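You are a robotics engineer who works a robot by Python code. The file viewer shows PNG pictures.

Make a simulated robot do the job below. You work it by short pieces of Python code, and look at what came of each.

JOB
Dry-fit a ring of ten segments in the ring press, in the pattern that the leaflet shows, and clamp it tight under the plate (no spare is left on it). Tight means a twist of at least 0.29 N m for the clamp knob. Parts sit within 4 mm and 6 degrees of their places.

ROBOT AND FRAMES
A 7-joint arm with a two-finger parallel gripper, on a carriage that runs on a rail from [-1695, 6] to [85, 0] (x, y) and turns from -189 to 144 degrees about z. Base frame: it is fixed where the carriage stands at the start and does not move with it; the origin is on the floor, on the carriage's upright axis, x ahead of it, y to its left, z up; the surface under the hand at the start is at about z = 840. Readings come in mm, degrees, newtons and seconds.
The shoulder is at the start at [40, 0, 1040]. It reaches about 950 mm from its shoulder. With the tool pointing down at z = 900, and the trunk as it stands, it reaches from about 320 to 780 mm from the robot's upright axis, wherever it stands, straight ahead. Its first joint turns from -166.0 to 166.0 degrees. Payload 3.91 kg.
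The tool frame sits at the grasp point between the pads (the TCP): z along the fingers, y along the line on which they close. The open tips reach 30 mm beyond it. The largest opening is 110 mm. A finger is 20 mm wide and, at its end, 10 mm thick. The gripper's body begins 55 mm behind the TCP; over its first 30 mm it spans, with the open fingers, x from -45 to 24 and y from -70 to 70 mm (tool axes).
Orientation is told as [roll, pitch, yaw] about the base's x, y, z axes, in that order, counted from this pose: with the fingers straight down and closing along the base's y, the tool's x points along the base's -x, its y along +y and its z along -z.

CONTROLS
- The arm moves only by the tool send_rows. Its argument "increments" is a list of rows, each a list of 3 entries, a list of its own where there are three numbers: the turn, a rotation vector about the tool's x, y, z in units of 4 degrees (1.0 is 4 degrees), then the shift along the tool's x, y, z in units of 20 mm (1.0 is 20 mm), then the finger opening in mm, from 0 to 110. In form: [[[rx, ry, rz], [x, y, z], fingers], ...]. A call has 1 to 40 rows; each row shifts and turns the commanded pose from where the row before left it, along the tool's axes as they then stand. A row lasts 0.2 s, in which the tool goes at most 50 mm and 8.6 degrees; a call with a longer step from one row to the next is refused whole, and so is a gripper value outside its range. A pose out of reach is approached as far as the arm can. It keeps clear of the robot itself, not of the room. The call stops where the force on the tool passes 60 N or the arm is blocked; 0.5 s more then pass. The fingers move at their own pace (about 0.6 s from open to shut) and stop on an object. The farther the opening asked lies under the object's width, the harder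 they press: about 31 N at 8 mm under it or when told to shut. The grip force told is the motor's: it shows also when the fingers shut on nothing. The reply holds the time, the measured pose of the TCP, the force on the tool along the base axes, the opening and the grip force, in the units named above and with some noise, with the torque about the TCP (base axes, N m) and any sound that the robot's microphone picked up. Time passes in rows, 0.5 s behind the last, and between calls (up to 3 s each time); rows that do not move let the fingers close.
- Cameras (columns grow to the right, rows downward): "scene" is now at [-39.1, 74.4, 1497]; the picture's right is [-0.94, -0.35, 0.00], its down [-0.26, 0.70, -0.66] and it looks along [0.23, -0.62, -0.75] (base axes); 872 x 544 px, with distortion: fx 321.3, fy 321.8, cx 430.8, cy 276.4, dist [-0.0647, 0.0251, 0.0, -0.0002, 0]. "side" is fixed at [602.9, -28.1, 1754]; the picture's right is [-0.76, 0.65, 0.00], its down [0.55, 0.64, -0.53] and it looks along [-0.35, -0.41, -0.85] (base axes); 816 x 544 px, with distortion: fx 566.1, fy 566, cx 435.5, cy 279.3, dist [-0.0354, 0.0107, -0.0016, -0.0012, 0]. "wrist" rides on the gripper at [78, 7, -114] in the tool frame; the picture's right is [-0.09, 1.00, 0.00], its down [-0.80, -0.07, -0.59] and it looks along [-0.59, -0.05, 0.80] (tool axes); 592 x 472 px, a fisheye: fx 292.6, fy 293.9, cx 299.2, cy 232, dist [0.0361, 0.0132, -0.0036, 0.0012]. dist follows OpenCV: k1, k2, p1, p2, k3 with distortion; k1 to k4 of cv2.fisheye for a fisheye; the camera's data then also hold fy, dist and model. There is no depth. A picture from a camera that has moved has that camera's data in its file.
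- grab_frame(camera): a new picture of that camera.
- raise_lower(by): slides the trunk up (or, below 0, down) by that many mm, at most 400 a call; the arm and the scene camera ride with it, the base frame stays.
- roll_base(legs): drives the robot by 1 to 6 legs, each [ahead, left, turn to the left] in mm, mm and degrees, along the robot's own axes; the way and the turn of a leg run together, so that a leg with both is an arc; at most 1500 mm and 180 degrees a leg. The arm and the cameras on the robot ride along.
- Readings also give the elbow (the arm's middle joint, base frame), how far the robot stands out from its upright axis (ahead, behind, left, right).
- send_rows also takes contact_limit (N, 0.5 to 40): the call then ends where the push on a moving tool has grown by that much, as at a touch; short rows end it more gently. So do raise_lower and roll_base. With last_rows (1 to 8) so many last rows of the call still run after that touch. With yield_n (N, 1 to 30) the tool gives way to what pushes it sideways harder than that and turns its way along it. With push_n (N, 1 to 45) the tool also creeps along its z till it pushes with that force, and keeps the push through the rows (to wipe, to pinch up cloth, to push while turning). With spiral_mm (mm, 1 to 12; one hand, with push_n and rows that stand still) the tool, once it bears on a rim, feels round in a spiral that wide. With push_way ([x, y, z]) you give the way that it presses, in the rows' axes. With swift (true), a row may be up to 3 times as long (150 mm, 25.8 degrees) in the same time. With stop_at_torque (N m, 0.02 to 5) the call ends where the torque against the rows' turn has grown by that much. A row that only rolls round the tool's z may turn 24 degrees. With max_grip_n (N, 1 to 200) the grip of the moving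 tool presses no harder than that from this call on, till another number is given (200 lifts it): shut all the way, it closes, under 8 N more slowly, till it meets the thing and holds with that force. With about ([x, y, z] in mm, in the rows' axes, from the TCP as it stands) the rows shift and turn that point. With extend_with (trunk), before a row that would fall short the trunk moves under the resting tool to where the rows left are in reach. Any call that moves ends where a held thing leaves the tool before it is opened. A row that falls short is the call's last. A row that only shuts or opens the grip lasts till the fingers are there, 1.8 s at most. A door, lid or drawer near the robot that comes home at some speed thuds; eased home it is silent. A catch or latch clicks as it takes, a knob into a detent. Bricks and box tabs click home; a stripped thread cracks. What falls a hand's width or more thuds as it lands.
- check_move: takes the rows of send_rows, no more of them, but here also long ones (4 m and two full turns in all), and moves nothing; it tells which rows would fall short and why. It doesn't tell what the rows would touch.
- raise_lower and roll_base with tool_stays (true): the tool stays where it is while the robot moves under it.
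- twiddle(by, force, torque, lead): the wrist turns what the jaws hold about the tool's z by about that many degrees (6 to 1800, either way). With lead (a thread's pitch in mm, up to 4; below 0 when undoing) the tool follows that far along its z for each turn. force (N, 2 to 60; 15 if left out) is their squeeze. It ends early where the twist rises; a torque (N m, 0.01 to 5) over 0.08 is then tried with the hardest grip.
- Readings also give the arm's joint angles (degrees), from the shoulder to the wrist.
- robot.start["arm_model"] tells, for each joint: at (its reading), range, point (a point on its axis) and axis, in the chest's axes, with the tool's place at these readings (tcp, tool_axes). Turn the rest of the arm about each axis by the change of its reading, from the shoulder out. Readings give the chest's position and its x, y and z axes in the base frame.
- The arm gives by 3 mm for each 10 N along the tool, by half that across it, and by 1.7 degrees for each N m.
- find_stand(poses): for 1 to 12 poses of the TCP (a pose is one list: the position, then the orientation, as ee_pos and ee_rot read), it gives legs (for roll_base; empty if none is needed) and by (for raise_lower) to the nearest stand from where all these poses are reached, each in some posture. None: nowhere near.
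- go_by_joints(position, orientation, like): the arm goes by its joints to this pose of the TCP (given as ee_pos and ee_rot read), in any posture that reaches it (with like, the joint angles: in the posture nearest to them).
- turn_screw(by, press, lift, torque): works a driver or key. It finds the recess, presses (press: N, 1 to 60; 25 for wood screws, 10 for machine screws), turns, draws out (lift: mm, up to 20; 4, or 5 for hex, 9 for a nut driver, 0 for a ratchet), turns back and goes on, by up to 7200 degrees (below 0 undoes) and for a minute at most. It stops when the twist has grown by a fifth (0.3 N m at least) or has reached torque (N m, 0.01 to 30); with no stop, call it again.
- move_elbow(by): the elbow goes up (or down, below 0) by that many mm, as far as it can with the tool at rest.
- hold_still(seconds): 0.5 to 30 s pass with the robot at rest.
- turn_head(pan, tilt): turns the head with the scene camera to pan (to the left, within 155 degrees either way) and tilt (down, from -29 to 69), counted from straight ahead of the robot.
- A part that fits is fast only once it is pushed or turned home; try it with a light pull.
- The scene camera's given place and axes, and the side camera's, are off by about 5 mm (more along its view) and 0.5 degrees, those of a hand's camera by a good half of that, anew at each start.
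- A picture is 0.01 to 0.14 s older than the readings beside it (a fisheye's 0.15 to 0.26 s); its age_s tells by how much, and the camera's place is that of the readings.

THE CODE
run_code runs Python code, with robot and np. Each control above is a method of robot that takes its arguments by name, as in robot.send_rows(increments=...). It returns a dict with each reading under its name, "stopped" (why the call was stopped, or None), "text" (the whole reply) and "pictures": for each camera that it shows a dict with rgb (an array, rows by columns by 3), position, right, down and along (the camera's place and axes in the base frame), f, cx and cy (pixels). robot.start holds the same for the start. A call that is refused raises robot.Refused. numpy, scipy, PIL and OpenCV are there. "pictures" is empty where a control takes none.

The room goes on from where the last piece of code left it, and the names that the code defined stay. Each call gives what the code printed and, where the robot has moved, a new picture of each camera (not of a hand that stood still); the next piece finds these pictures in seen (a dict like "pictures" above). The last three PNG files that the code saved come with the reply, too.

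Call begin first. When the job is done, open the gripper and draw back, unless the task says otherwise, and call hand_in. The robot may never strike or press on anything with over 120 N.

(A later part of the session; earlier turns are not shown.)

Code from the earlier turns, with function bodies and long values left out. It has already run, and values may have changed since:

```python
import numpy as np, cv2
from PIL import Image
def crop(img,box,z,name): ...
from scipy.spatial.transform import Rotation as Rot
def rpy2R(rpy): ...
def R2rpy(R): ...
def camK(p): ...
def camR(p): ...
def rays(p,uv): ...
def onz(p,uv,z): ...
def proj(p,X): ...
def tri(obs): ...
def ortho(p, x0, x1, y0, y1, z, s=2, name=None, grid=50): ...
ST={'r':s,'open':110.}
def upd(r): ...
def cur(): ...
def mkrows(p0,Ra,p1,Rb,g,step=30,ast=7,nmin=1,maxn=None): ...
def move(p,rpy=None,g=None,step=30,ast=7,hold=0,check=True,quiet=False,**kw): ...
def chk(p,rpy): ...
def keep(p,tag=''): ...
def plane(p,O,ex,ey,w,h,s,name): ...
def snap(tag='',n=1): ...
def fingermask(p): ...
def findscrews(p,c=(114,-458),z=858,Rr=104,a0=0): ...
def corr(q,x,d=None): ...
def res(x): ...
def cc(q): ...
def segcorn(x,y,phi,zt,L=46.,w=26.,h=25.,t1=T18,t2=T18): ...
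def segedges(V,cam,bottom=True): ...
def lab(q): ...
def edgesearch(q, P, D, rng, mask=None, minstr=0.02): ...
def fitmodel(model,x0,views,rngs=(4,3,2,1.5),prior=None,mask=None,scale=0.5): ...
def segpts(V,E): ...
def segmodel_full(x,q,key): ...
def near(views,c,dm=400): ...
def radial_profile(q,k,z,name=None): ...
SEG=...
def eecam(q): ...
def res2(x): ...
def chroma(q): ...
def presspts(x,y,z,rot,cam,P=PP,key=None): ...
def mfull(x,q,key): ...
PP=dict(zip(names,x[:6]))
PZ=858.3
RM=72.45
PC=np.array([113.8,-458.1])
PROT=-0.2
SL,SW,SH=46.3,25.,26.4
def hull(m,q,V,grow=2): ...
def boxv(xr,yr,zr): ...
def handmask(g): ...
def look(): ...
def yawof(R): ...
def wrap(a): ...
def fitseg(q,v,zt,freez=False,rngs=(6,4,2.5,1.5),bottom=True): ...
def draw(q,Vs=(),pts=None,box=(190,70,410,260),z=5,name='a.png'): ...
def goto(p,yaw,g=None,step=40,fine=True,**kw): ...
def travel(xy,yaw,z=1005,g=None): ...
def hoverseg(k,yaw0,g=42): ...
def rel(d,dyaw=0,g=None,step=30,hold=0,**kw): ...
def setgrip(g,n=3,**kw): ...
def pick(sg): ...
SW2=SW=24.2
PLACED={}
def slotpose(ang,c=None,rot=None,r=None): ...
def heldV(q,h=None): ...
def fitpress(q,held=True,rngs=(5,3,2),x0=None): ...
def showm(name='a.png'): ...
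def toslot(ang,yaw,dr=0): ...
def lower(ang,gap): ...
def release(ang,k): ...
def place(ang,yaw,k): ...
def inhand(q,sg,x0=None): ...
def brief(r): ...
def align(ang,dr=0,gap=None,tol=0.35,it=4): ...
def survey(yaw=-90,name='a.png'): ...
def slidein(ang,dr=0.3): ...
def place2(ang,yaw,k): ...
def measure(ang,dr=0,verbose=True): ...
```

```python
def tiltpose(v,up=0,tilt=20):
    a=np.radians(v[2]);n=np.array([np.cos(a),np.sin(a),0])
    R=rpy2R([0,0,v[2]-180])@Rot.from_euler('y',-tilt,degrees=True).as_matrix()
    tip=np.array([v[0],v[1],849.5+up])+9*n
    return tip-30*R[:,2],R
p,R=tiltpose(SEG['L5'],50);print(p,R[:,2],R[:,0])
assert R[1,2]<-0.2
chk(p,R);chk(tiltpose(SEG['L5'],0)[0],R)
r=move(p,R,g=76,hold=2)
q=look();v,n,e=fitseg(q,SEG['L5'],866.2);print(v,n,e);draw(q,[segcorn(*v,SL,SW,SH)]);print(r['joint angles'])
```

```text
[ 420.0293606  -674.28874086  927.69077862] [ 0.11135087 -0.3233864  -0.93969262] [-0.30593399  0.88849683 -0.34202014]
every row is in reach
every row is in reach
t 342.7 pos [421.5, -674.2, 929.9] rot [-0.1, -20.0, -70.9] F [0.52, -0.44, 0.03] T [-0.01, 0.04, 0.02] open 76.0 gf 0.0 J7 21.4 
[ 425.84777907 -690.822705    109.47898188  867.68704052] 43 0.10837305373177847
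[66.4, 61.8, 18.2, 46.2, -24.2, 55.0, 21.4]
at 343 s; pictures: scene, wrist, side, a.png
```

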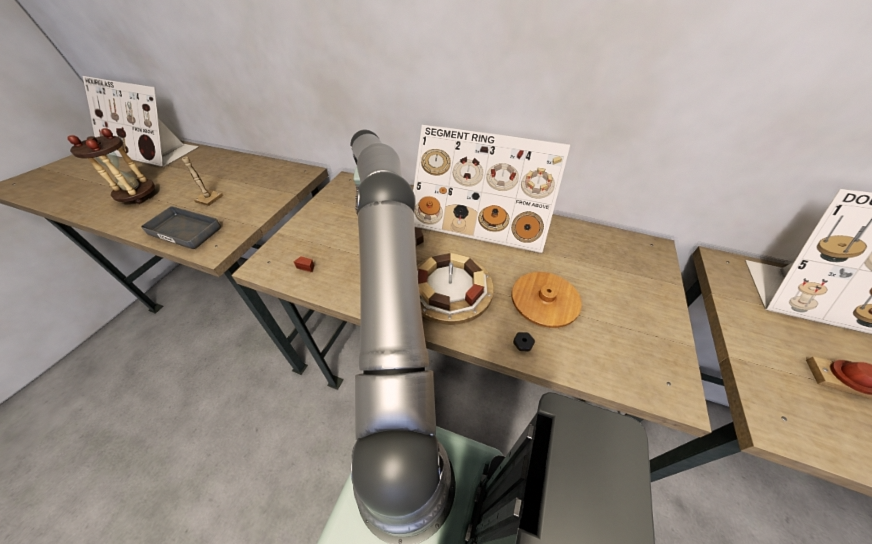

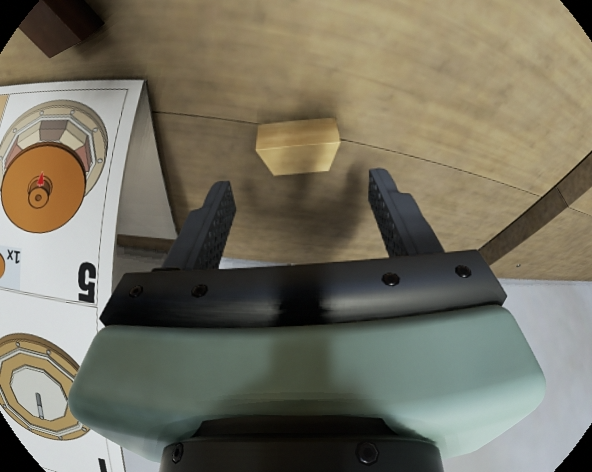

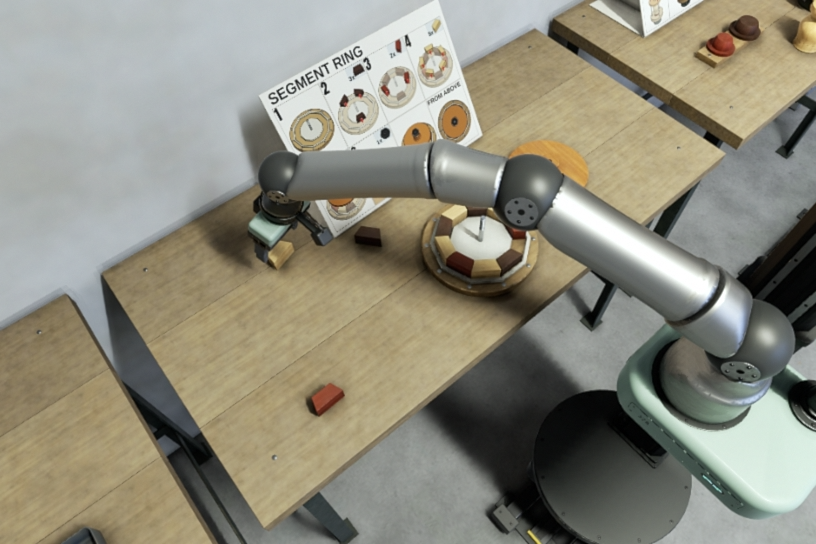

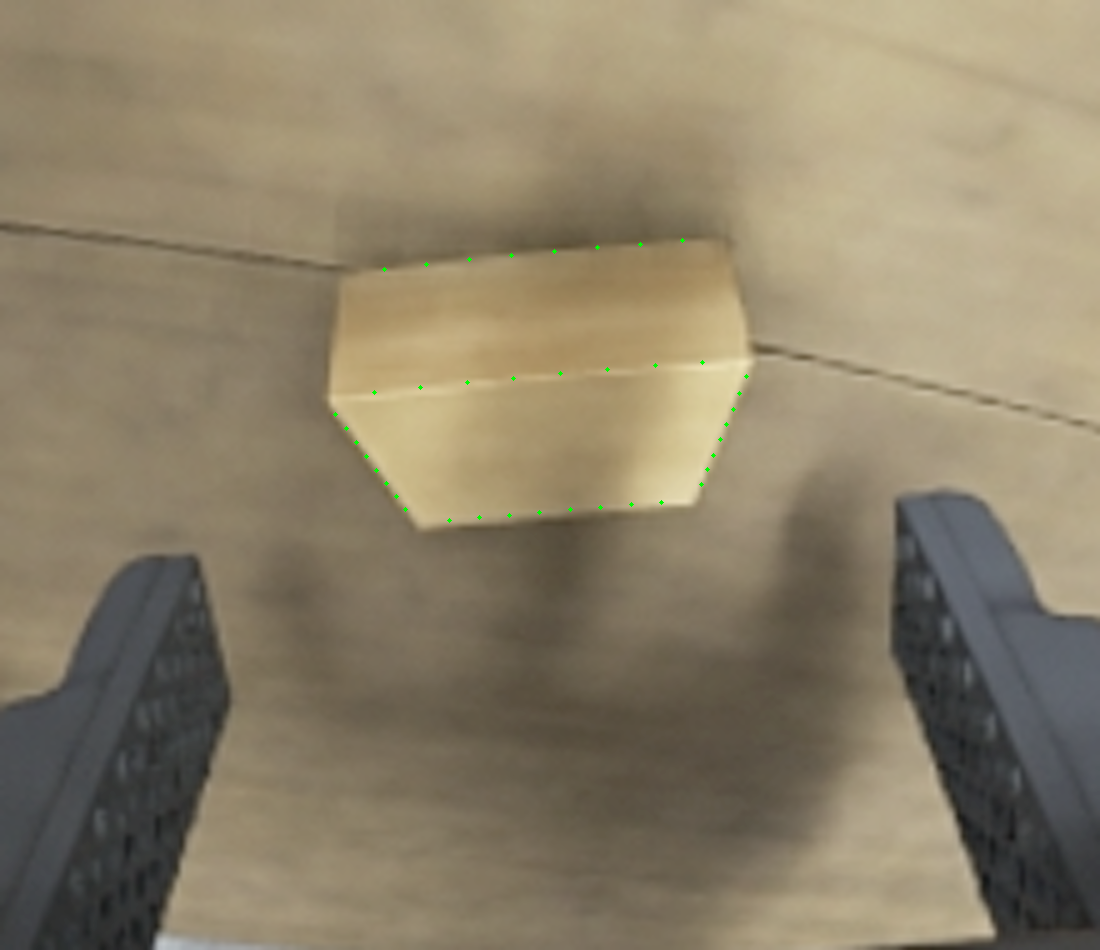

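```python
p,R=tiltpose(v,0)
r=move(p+[0,0,25],R,quiet=True)
r=move(p,R,step=4,contact_limit=5)
assert not r['stopped']
r=setgrip(0,8,max_grip_n=14);brief(r)
zp=cur()[0][2]
r=rel([0,0,12],step=4);q=look();brief(ST['r']);draw(q);
```

```text
t 345.5 pos [417.6, -673.1, 876.7] rot [-0.1, -20.0, -70.5] F [-0.5, -0.3, 0.2] T [0.0, 0.01, -0.01] open 76.0 gf 0.0 J7 23.2 
t 348.5 pos [417.7, -672.1, 877.9] rot [-0.1, -20.0, -70.5] F [0.08, -0.03, 0.04] T [-0.04, -0.03, -0.02] open 53.2 gf 11.7 J7 23.1 
t 350.1 pos [419.0, -673.5, 890.8] rot [-0.1, -20.0, -70.5] F [-0.23, -0.15, -0.29] T [0.02, 0.01, 0.0] open 53.2 gf 11.7 J7 22.8
at 350 s; pictures: scene, wrist, side, a.png
```

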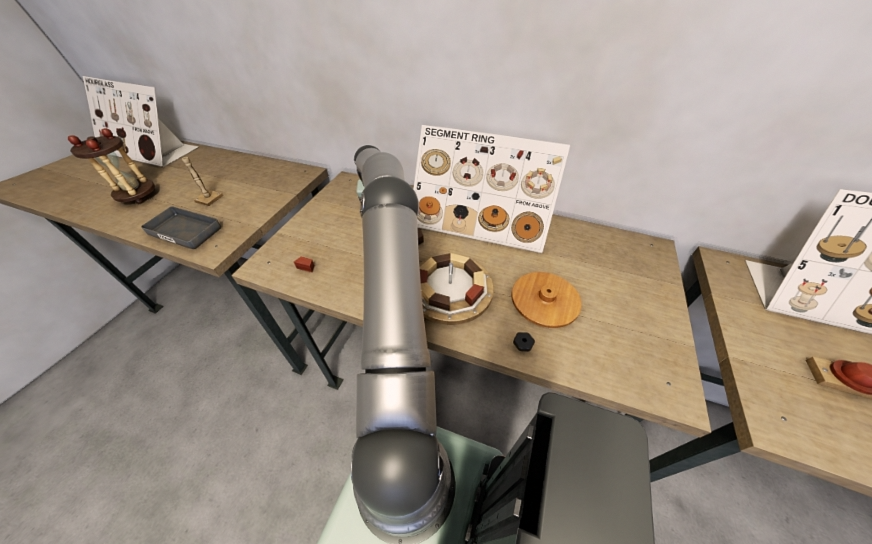

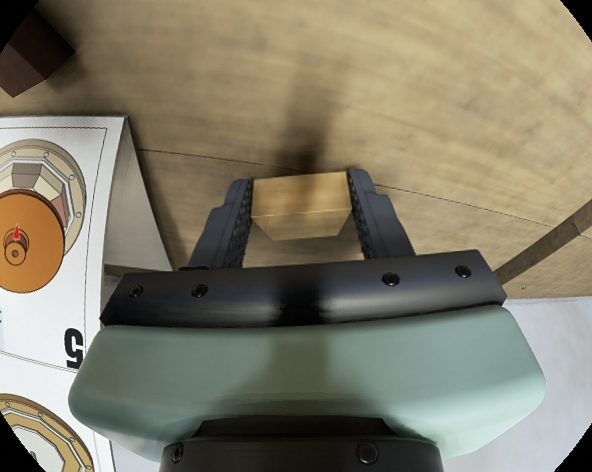

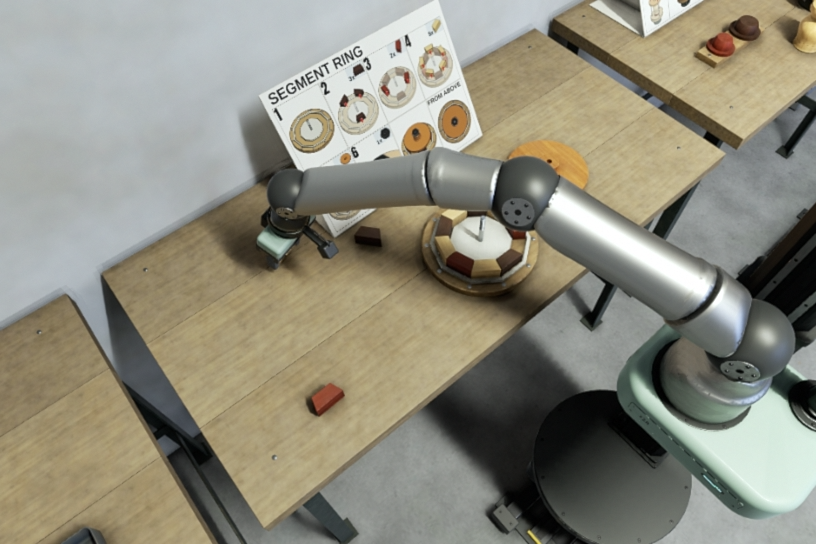

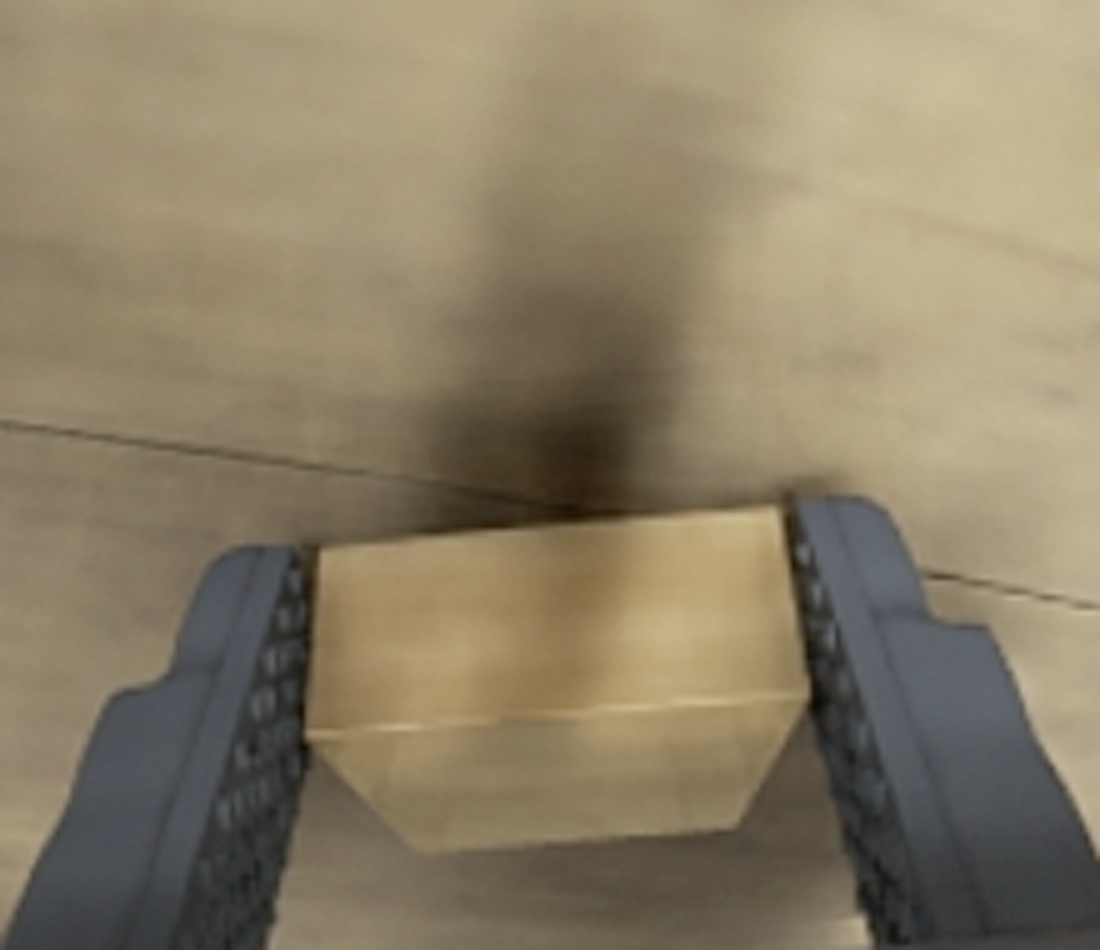

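```python
r=rel([-25,160,0],step=15)
r=rel([0,0,-16],step=1.5,contact_limit=3);print(zp)
assert r['stopped'] and abs(r['ee_pos'][2]-zp)<3
setgrip(76,4);rel([0,0,60],step=15)
q=look();v2,n,e=fitseg(q,(v[0]-25,v[1]+160,v[2]),866.2);print(v2,n,e)
SEG['L5']=tuple(v2[:3])
t,R=cur();move([t[0],t[1],1005],[0,0,-71],quiet=True);ST['yaw']=-71
hoverseg('L5',v2[2]-270)
```

```text
t 355.4 pos [393.2, -510.6, 879.4] rot [0.0, -19.7, -70.4] F [0.8, 1.0, 0.4] T [0.0, -0.02, -0.01] open 53.2 gf 11.9 J7 40.8 STOP stopped in row 11: the force on the tool changed by as much 
877.9
[ 401.06718191 -531.30697895  110.33758201  866.74102148] 44 0.10067870638222531
L5 fit [ 401.8 -532.   109.6  866.2] 43 0.23 tool [ 401.6 -532.   915.9] -159.5
t 364.8 pos [400.8, -531.3, 916.1] rot [0.2, 0.1, -159.5] F [-0.31, -0.07, 0.13] T [-0.03, -0.03, 0.01] open 42.2 gf 0.1 J7 105.8
at 365 s; pictures: scene, wrist, side, a.png
```

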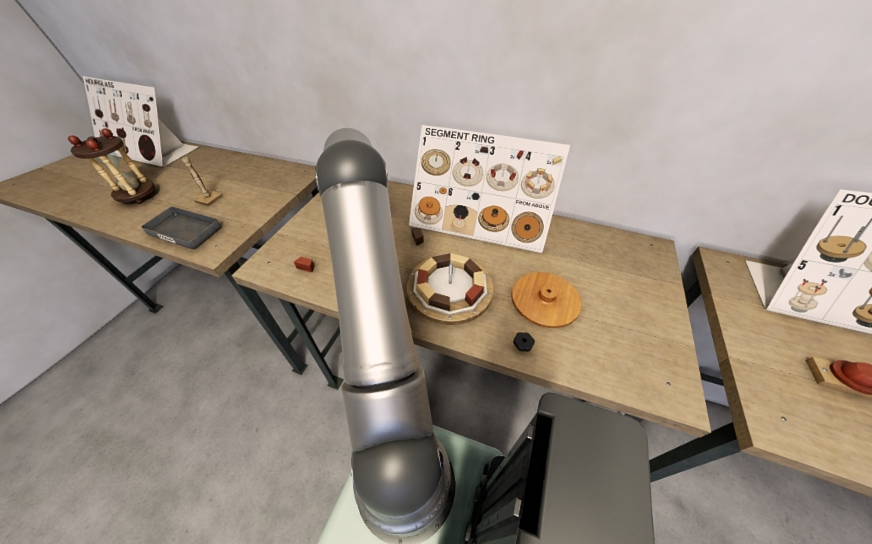

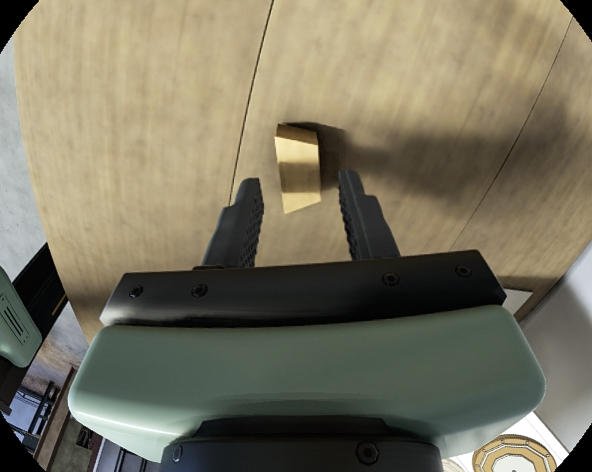

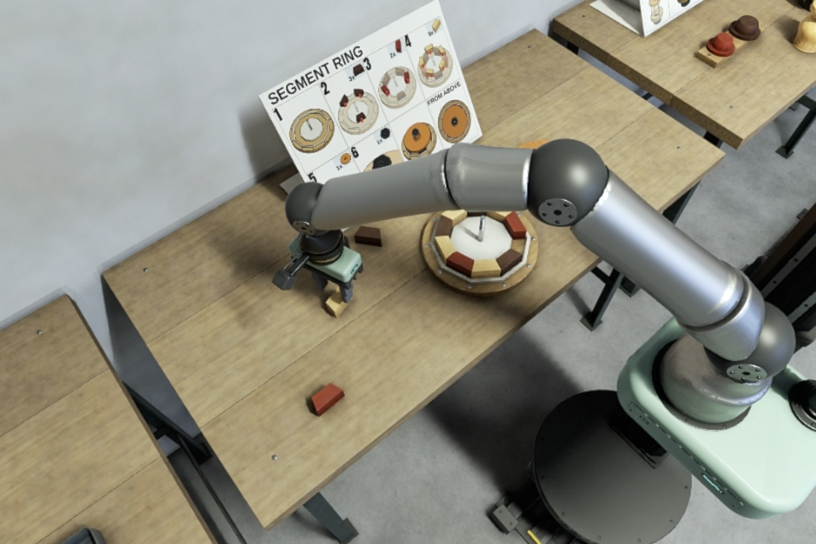

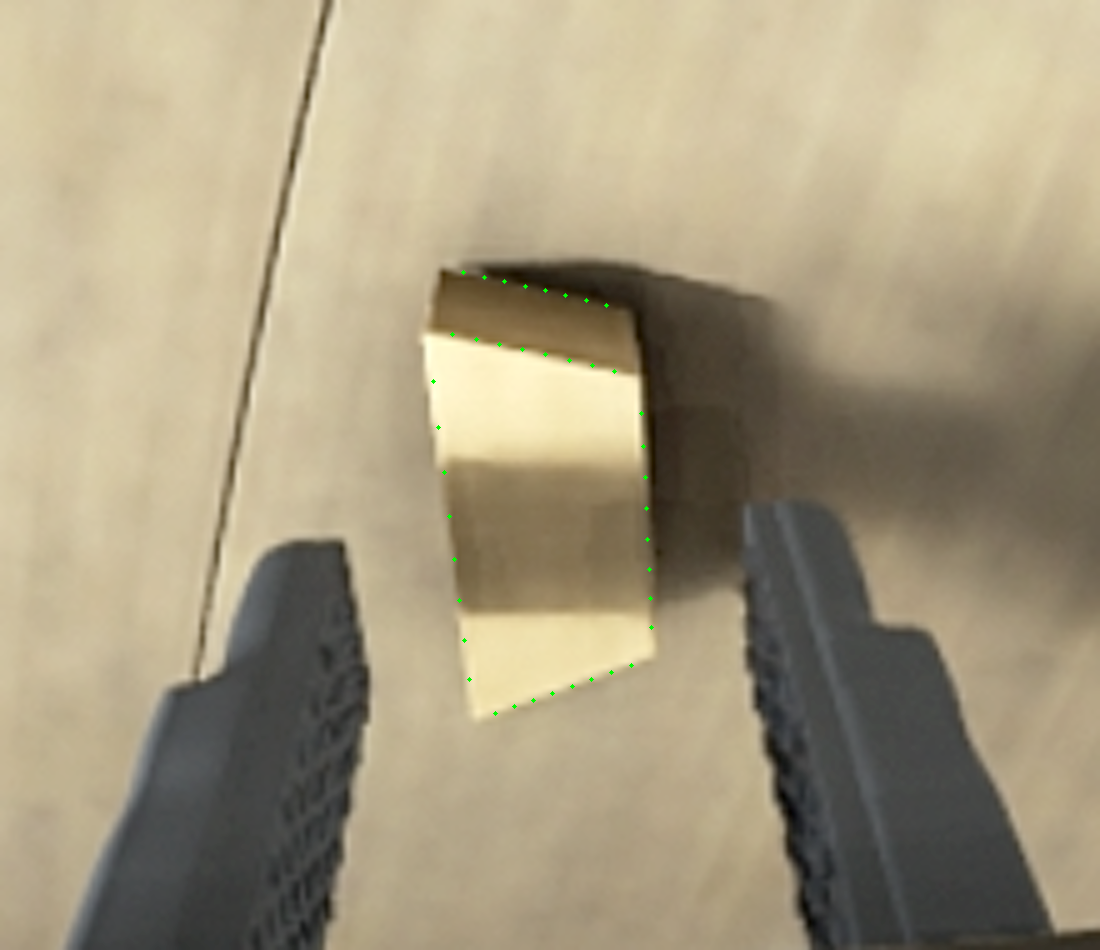

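```python
def ringpts(x):
    Ps=[];Ds=[]
    for ang in PLACED:
        V=segcorn(*slotpose(ang,x[:2],x[3]),x[2]-0.4+SH,SL+0.4,SW,SH);P,D=segpts(V,[(0,1),(1,2),(2,3),(3,0)]);Ps.append(P[::2]);Ds.append(D[::2])
    return np.vstack(Ps),np.vstack(Ds)
def fitpress(q,held=True,rngs=(4,3,2),x0=None):
    o=chroma(q);m=q['mask'].copy()
    if held: hull(m,q,heldV(q),3)
    hull(m,q,boxv((PC[0]-5,PC[0]+5),(PC[1]-5,PC[1]+5),(864,934)),2)
    o2=dict(q);o2['mask']=m.copy();o2['ring']=1
    for ang in PLACED: hull(m,q,segcorn(*slotpose(ang),PZ+SH,SL,SW,SH),3)
    o['mask']=m
    if x0 is None: x0=np.r_[PC,PZ+0.4,PROT]
    md=lambda x,q,key:(*ringpts(x),1) if q.get('ring') else presspts(*x,np.array(q['position']),PP,key)
    x,n,e=fitmodel(md,x0,[o,o2],rngs=rngs,prior=lambda x:(x-x0)*[.01,.01,.5,.1])
    P=presspts(*x,np.array(q['position']),PP)[0];u=proj(q,P).round().astype(int)
    ok=(u[:,0]>=0)&(u[:,0]<592)&(u[:,1]>=0)&(u[:,1]<472);ok[ok]=m[u[ok,1],u[ok,0]]>0
    return x,n,e,np.vstack([P[ok],ringpts(x)[0]])
pick(-1)
toslot(126,-144,dr=6)
d,da,g=align(126,dr=6,gap=30,tol=0.7,it=3)
r=rel([0,0,-(g-9.5)],step=2,contact_limit=3)
measure(126,6);showm();
```

```text
low [ 402.6 -531.1  110.3  866.2] 41 0.2 [1.4 0.4] [ 401.2 -531.5  880.9]
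t 369.6 pos [400.7, -531.2, 881.4] rot [0.2, 0.2, -160.7] F [0.03, -0.23, 0.06] T [0.01, 0.03, -0.02] open 24.2 gf 24.3 J7 106.6 
t 372.3 pos [400.5, -532.3, 939.1] rot [0.2, 0.2, -160.7] F [-0.6, 0.08, -0.33] T [-0.03, 0.01, -0.02] open 24.2 gf 24.4 J7 106.0 
raw [  0.    -0.38 -90.12 -14.63]
in hand [  0.    -0.38 -90.04 -14.63] 28 0.11 ztop -14.6
press [ 114.39 -457.47  859.87   -0.15] 142 0.42 | err rad -0.19 tan -0.87 ang -0.08 gap 35.6 ee [67.1, -395.3, 935.2] [0.0, 0.0] F [0.01, -0.4, -0.19]
press [ 114.37 -457.46  859.93   -0.13] 142 0.42 | err rad -0.16 tan -0.83 ang -0.07 gap 35.7 ee [67.2, -395.4, 935.3] [0.0, 0.0] F [0.02, 0.28, -0.44]
press [ 115.66 -457.91  858.     -0.34] 141 0.45 | err rad -0.02 tan -0.17 ang -0.23 gap 30.5 ee [68.3, -393.9, 929.2] [0.0, 0.0] F [-0.02, -0.27, -0.19]
press [ 113.46 -458.25  857.87   -0.27] 114 0.4 | err rad 0.64 tan -0.04 ang -0.06 gap 10.1 ee [68.2, -394.7, 909.9] [0.0, 0.0] F [0.04, -0.12, -0.25]
at 382 s; pictures: scene, wrist, side, a.png
```

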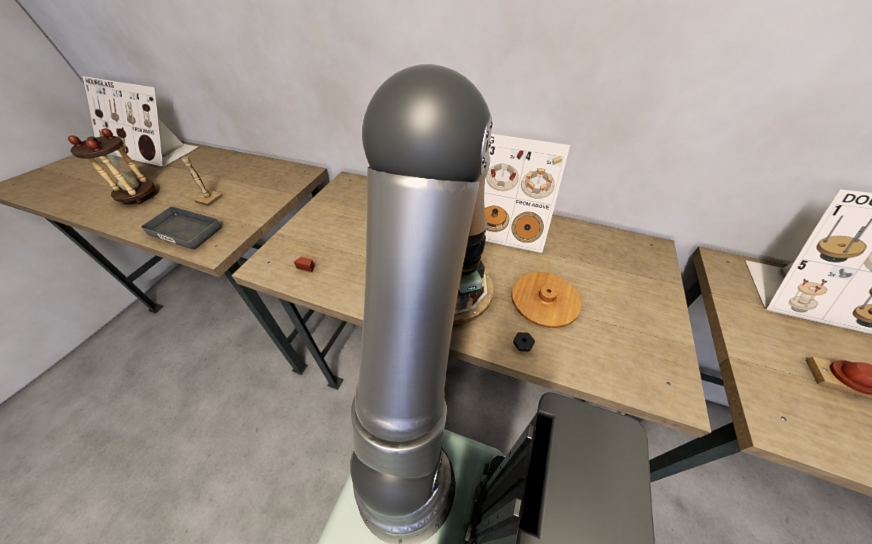

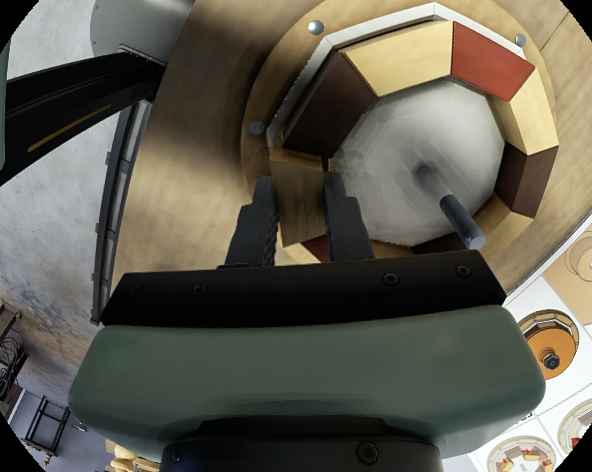

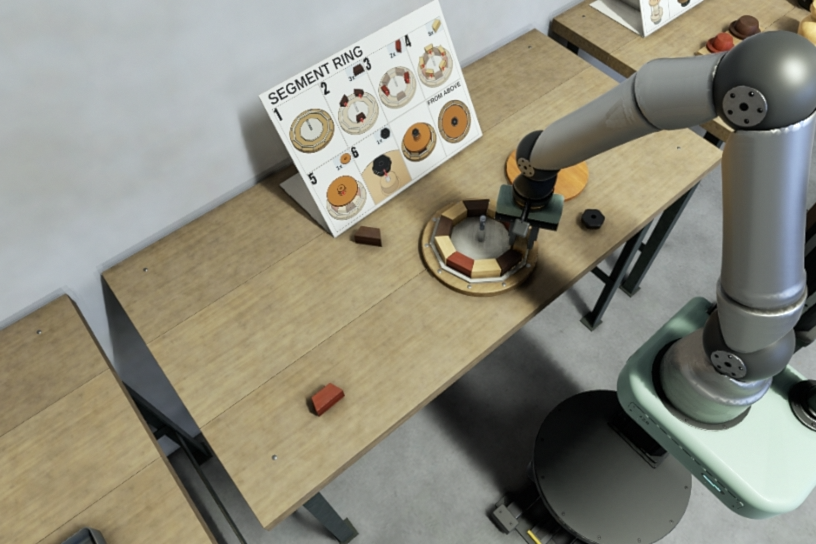

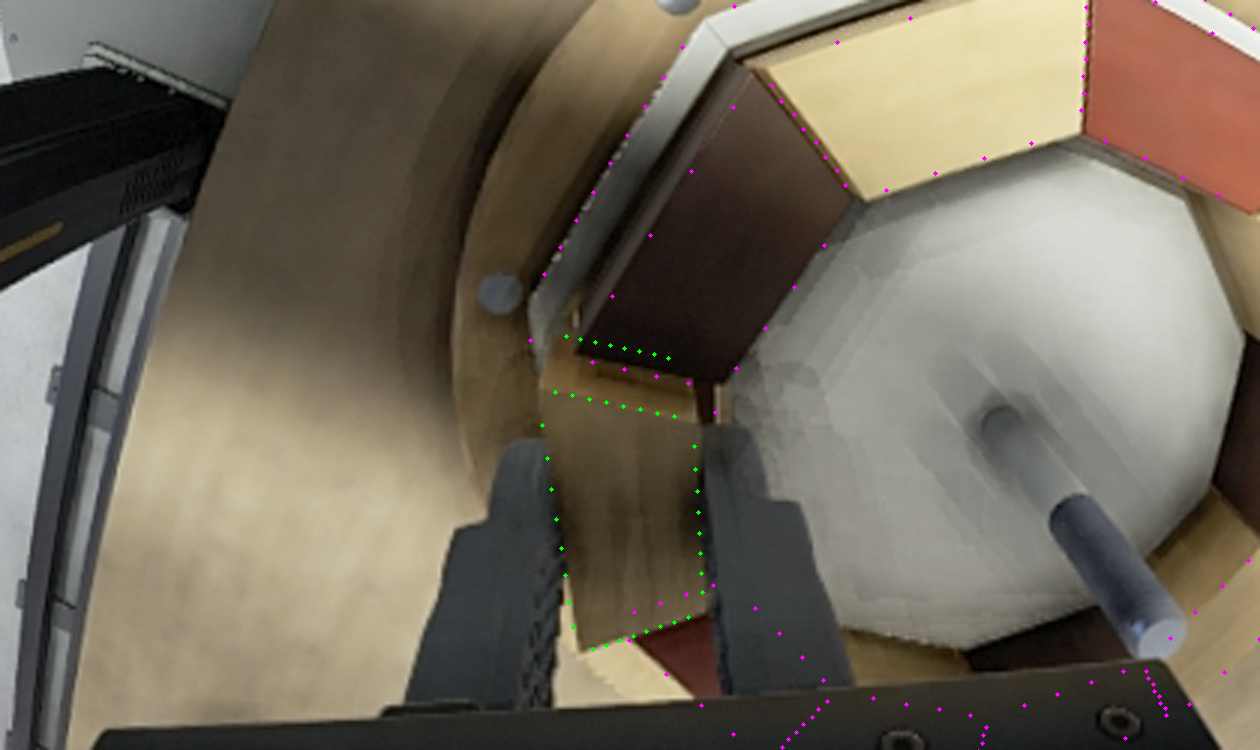

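```python
g=slidein(126)
d,da,g=lower(126,g);showm('c.png')
assert abs(g)<2.3 and ST['r']['ee_pos'][2]<ST['zpick']+20.3,'not seated'
release(126,'L5')
survey(-90)
```

```text
press [ 113.48 -458.25  857.91   -0.27] 114 0.39 | err rad -5.07 tan -0.05 ang -0.06 gap 10.2 ee [68.2, -394.7, 910.0] [0.0, 0.0] F [-0.05, 0.21, -0.36]
press [ 113.74 -457.63  859.11   -0.22] 117 0.34 | err rad -0.91 tan -0.39 ang -0.01 gap 9.4 ee [70.8, -398.7, 908.6] [0.0, 0.0] F [0.51, 0.25, -0.09]
press [ 114.18 -458.53  858.29   -0.21] 118 0.33 | err rad 0.37 tan 0.30 ang -0.03 gap 9.4 ee [71.6, -399.2, 907.8] [0.0, 0.0] F [0.13, 0.19, -0.17]
t 388.1 pos [71.8, -399.2, 899.1] rot [0.0, 0.0, -144.0] F [1.5, -0.7, 0.3] T [0.02, -0.03, 0.02] open 24.2 gf 24.4 J7 58.6 STOP stopped in row 8: the force on the tool changed by as much a
t 388.1 pos [71.8, -399.2, 899.1] rot [0.0, 0.0, -144.0] F [1.5, -0.7, 0.3] T [0.02, -0.03, 0.02] open 24.2 gf 24.4 J7 58.6 STOP stopped in row 8: the force on the tool changed by as much a
press [ 114.99 -458.11  858.8    -0.13] 118 0.31 | err rad 0.15 tan 0.13 ang -0.01 gap 0.7 ee [71.8, -399.2, 899.1] [0.0, 0.0] F [0.2, 0.11, 0.43]
placed L5 rad -0.52 tan 0.15 ang -0.27 33 0.25 [ 114.5 -458.6  858.1   -0.1]
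press [ 113.24 -459.04  858.13   -0.32] 204 0.31
-162 L4 rad 0.49 tan -0.34 ang 0.34 36 0.15
-126 D3 rad -0.80 tan -0.74 ang 0.30 35 0.3
-90 L1 rad 0.29 tan 0.79 ang 0.50 34 0.31
-54 D1 rad -0.25 tan 0.60 ang 0.60 36 0.29
-18 L3 rad 0.26 tan 0.06 ang -0.01 36 0.15
18 R1 rad -0.34 tan 0.47 ang 0.29 33 0.14
54 L2 rad -0.50 tan -0.05 ang 0.11 36 0.22
90 D2 rad 0.31 tan -0.86 ang 0.59 36 0.14
126 L5 rad -0.96 tan -0.64 ang 2.79 32 0.42
162 R3 rad -0.11 tan -0.21 ang 0.10 36 0.27
at 395 s; pictures: scene, wrist, side, c.png, b.png, a.png
```

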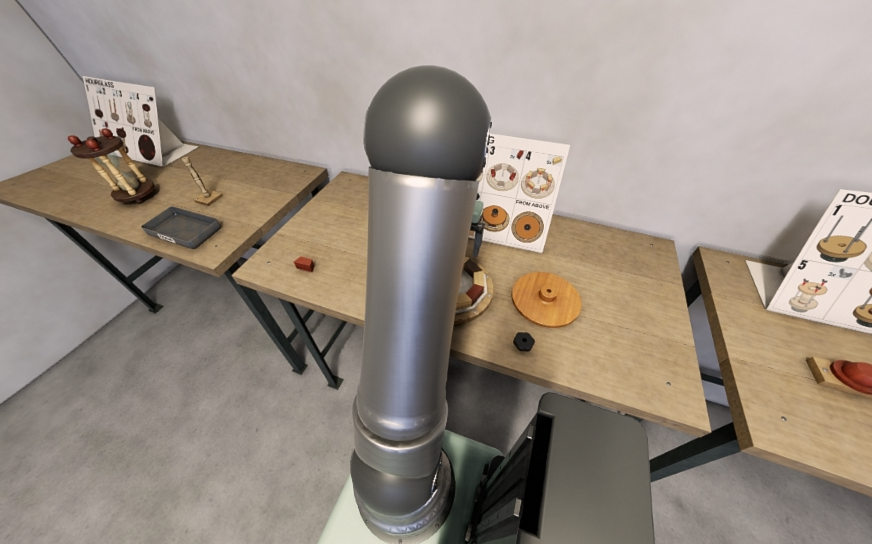

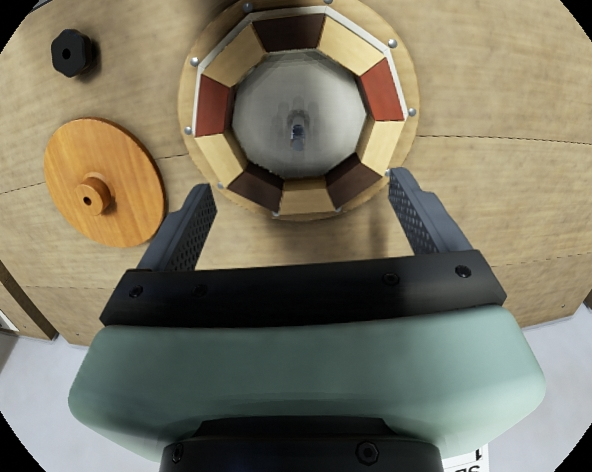

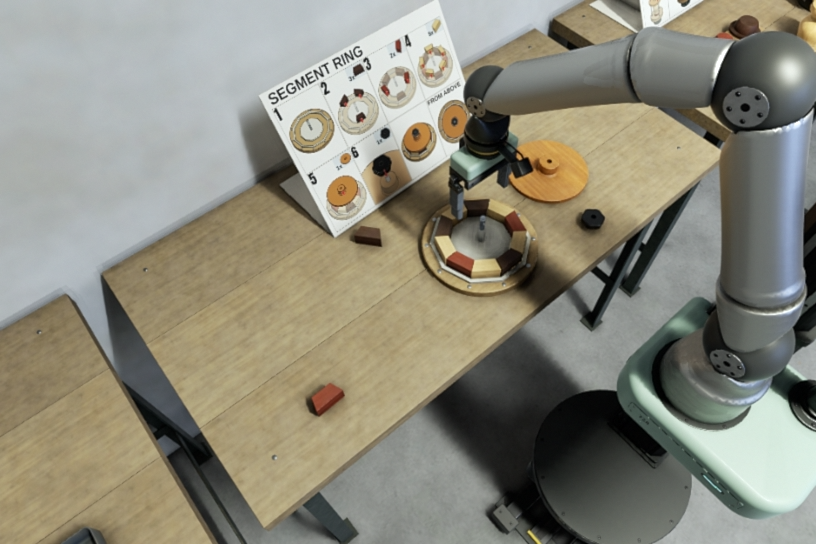

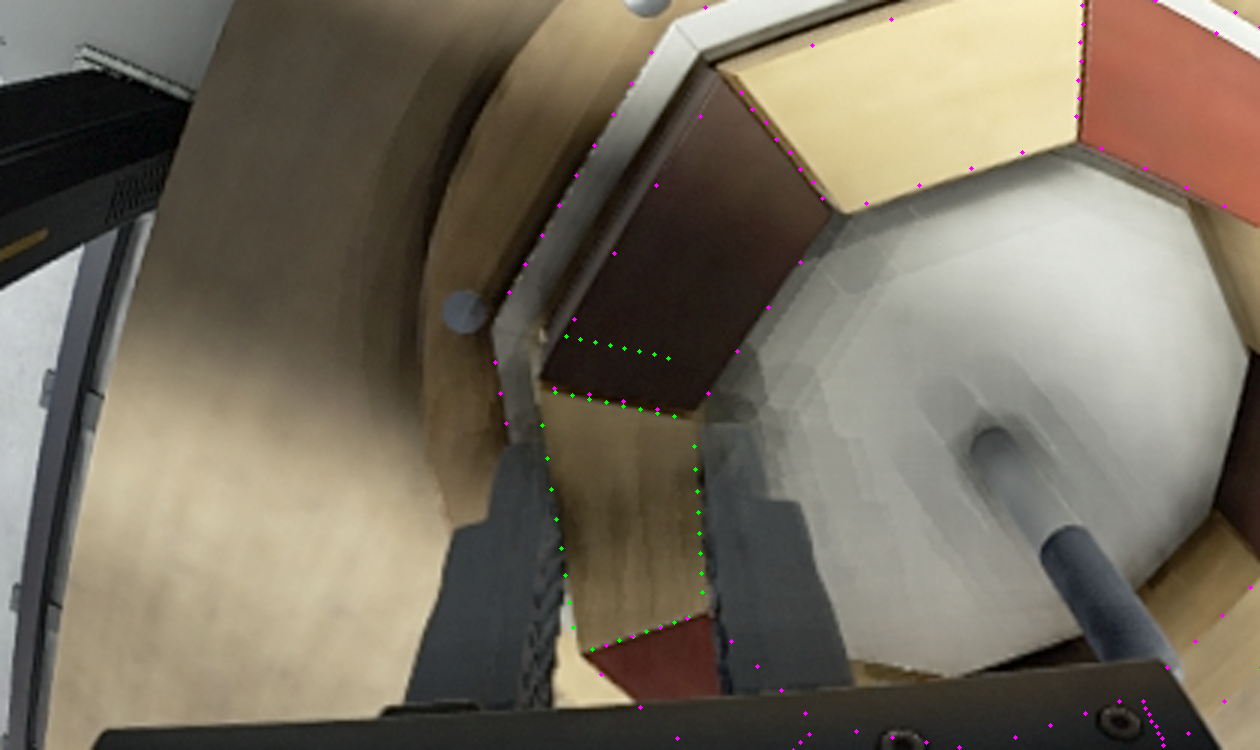

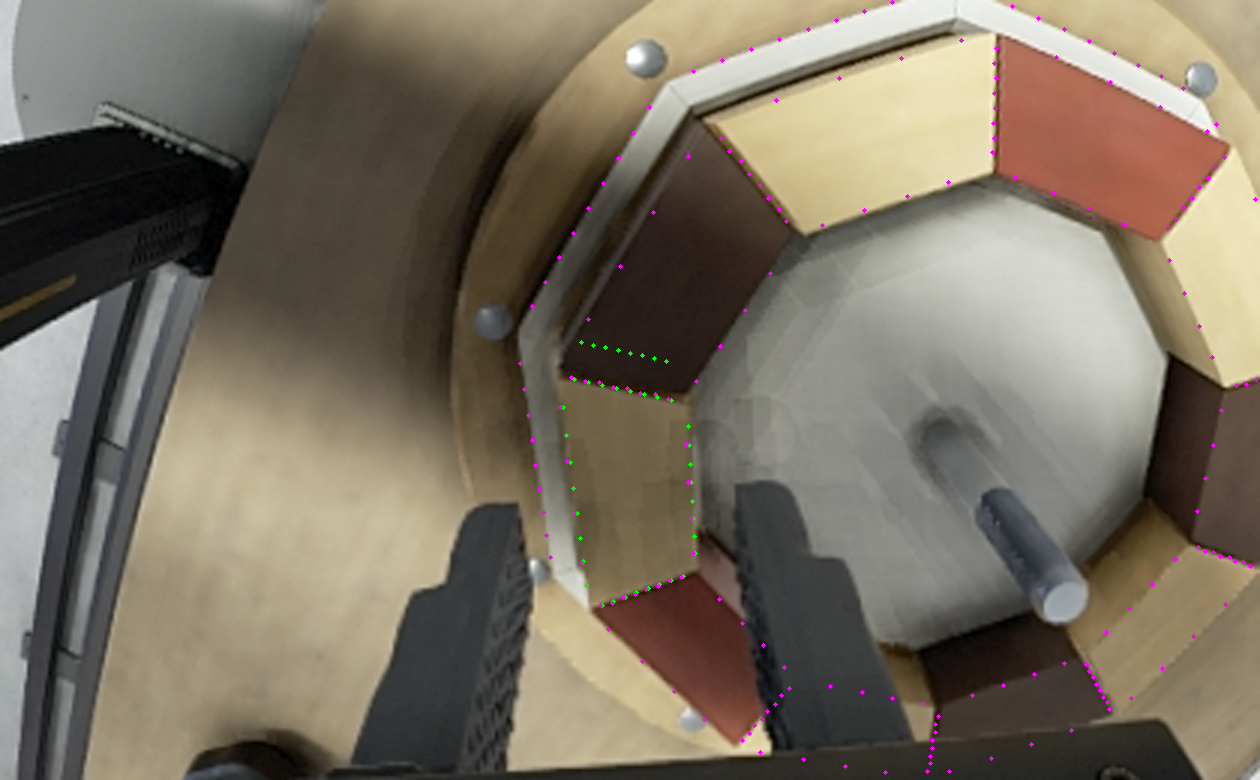

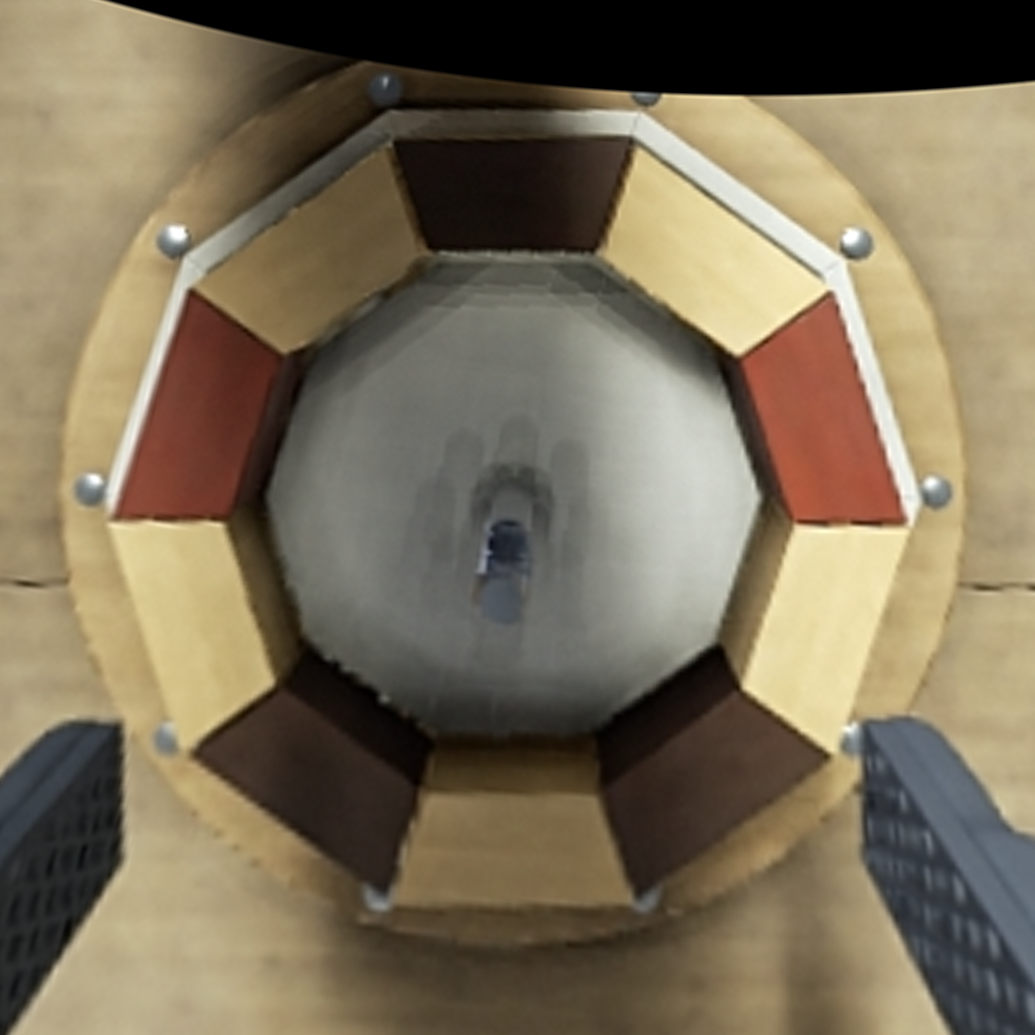

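```python
PV=[]
for xyz,yaw in [((-20,-480,990),-180),((-130,-500,980),-90),((-110,-370,960),-90),((-110,-400,980),0),((-190,-440,980),0)]:
    goto(list(xyz),yaw,g=100,fine=False) if abs(yaw-ST['yaw'])<1 else (travel(xyz[:2],yaw,g=100),goto(list(xyz),yaw,fine=False))
    PV.append(look());brief(ST['r'])
Image.fromarray(np.vstack([np.hstack([q['rgb'][:280] for q in PV[:2]]),np.hstack([q['rgb'][:280] for q in PV[2:4]]),np.hstack([PV[4]['rgb'][:280]]*2)])).save('a.png')
Image.fromarray(np.vstack([np.hstack([ortho(q,-240,-30,-620,-410,850,2.5,grid=50) for q in (PV[0],PV[1],PV[4])]),np.hstack([ortho(q,-155,-50,-405,-300,860,5,grid=25) for q in (PV[0],PV[2],PV[4])])])).save('b.png')
```

```text
t 398.9 pos [-18.2, -479.0, 991.6] rot [0.0, 0.2, 179.8] F [0.12, -0.08, -0.04] T [0.02, 0.03, -0.01] open 100.0 gf 0.0 J7 77.9 
t 403.6 pos [-128.5, -497.4, 982.7] rot [-0.2, 0.0, -89.9] F [-0.19, -0.23, -0.06] T [0.01, -0.04, -0.01] open 100.0 gf 0.1 J7 -17.4 
t 405.2 pos [-109.2, -372.0, 959.1] rot [0.3, 0.0, -90.3] F [-0.29, -0.38, -0.38] T [-0.03, -0.04, 0.01] open 100.0 gf 0.1 J7 -21.7 
t 410.5 pos [-110.4, -400.4, 981.7] rot [0.2, -0.2, 0.1] F [-0.32, -0.15, 0.02] T [-0.01, -0.02, 0.01] open 100.0 gf 0.0 J7 -106.2 
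t 412.1 pos [-190.2, -438.4, 980.1] rot [0.0, 0.4, 0.1] F [-0.17, 0.1, -0.2] T [-0.03, 0.0, 0.0] open 100.0 gf 0.0 J7 -112.8
at 412 s; pictures: scene, wrist, side, a.png, b.png
```

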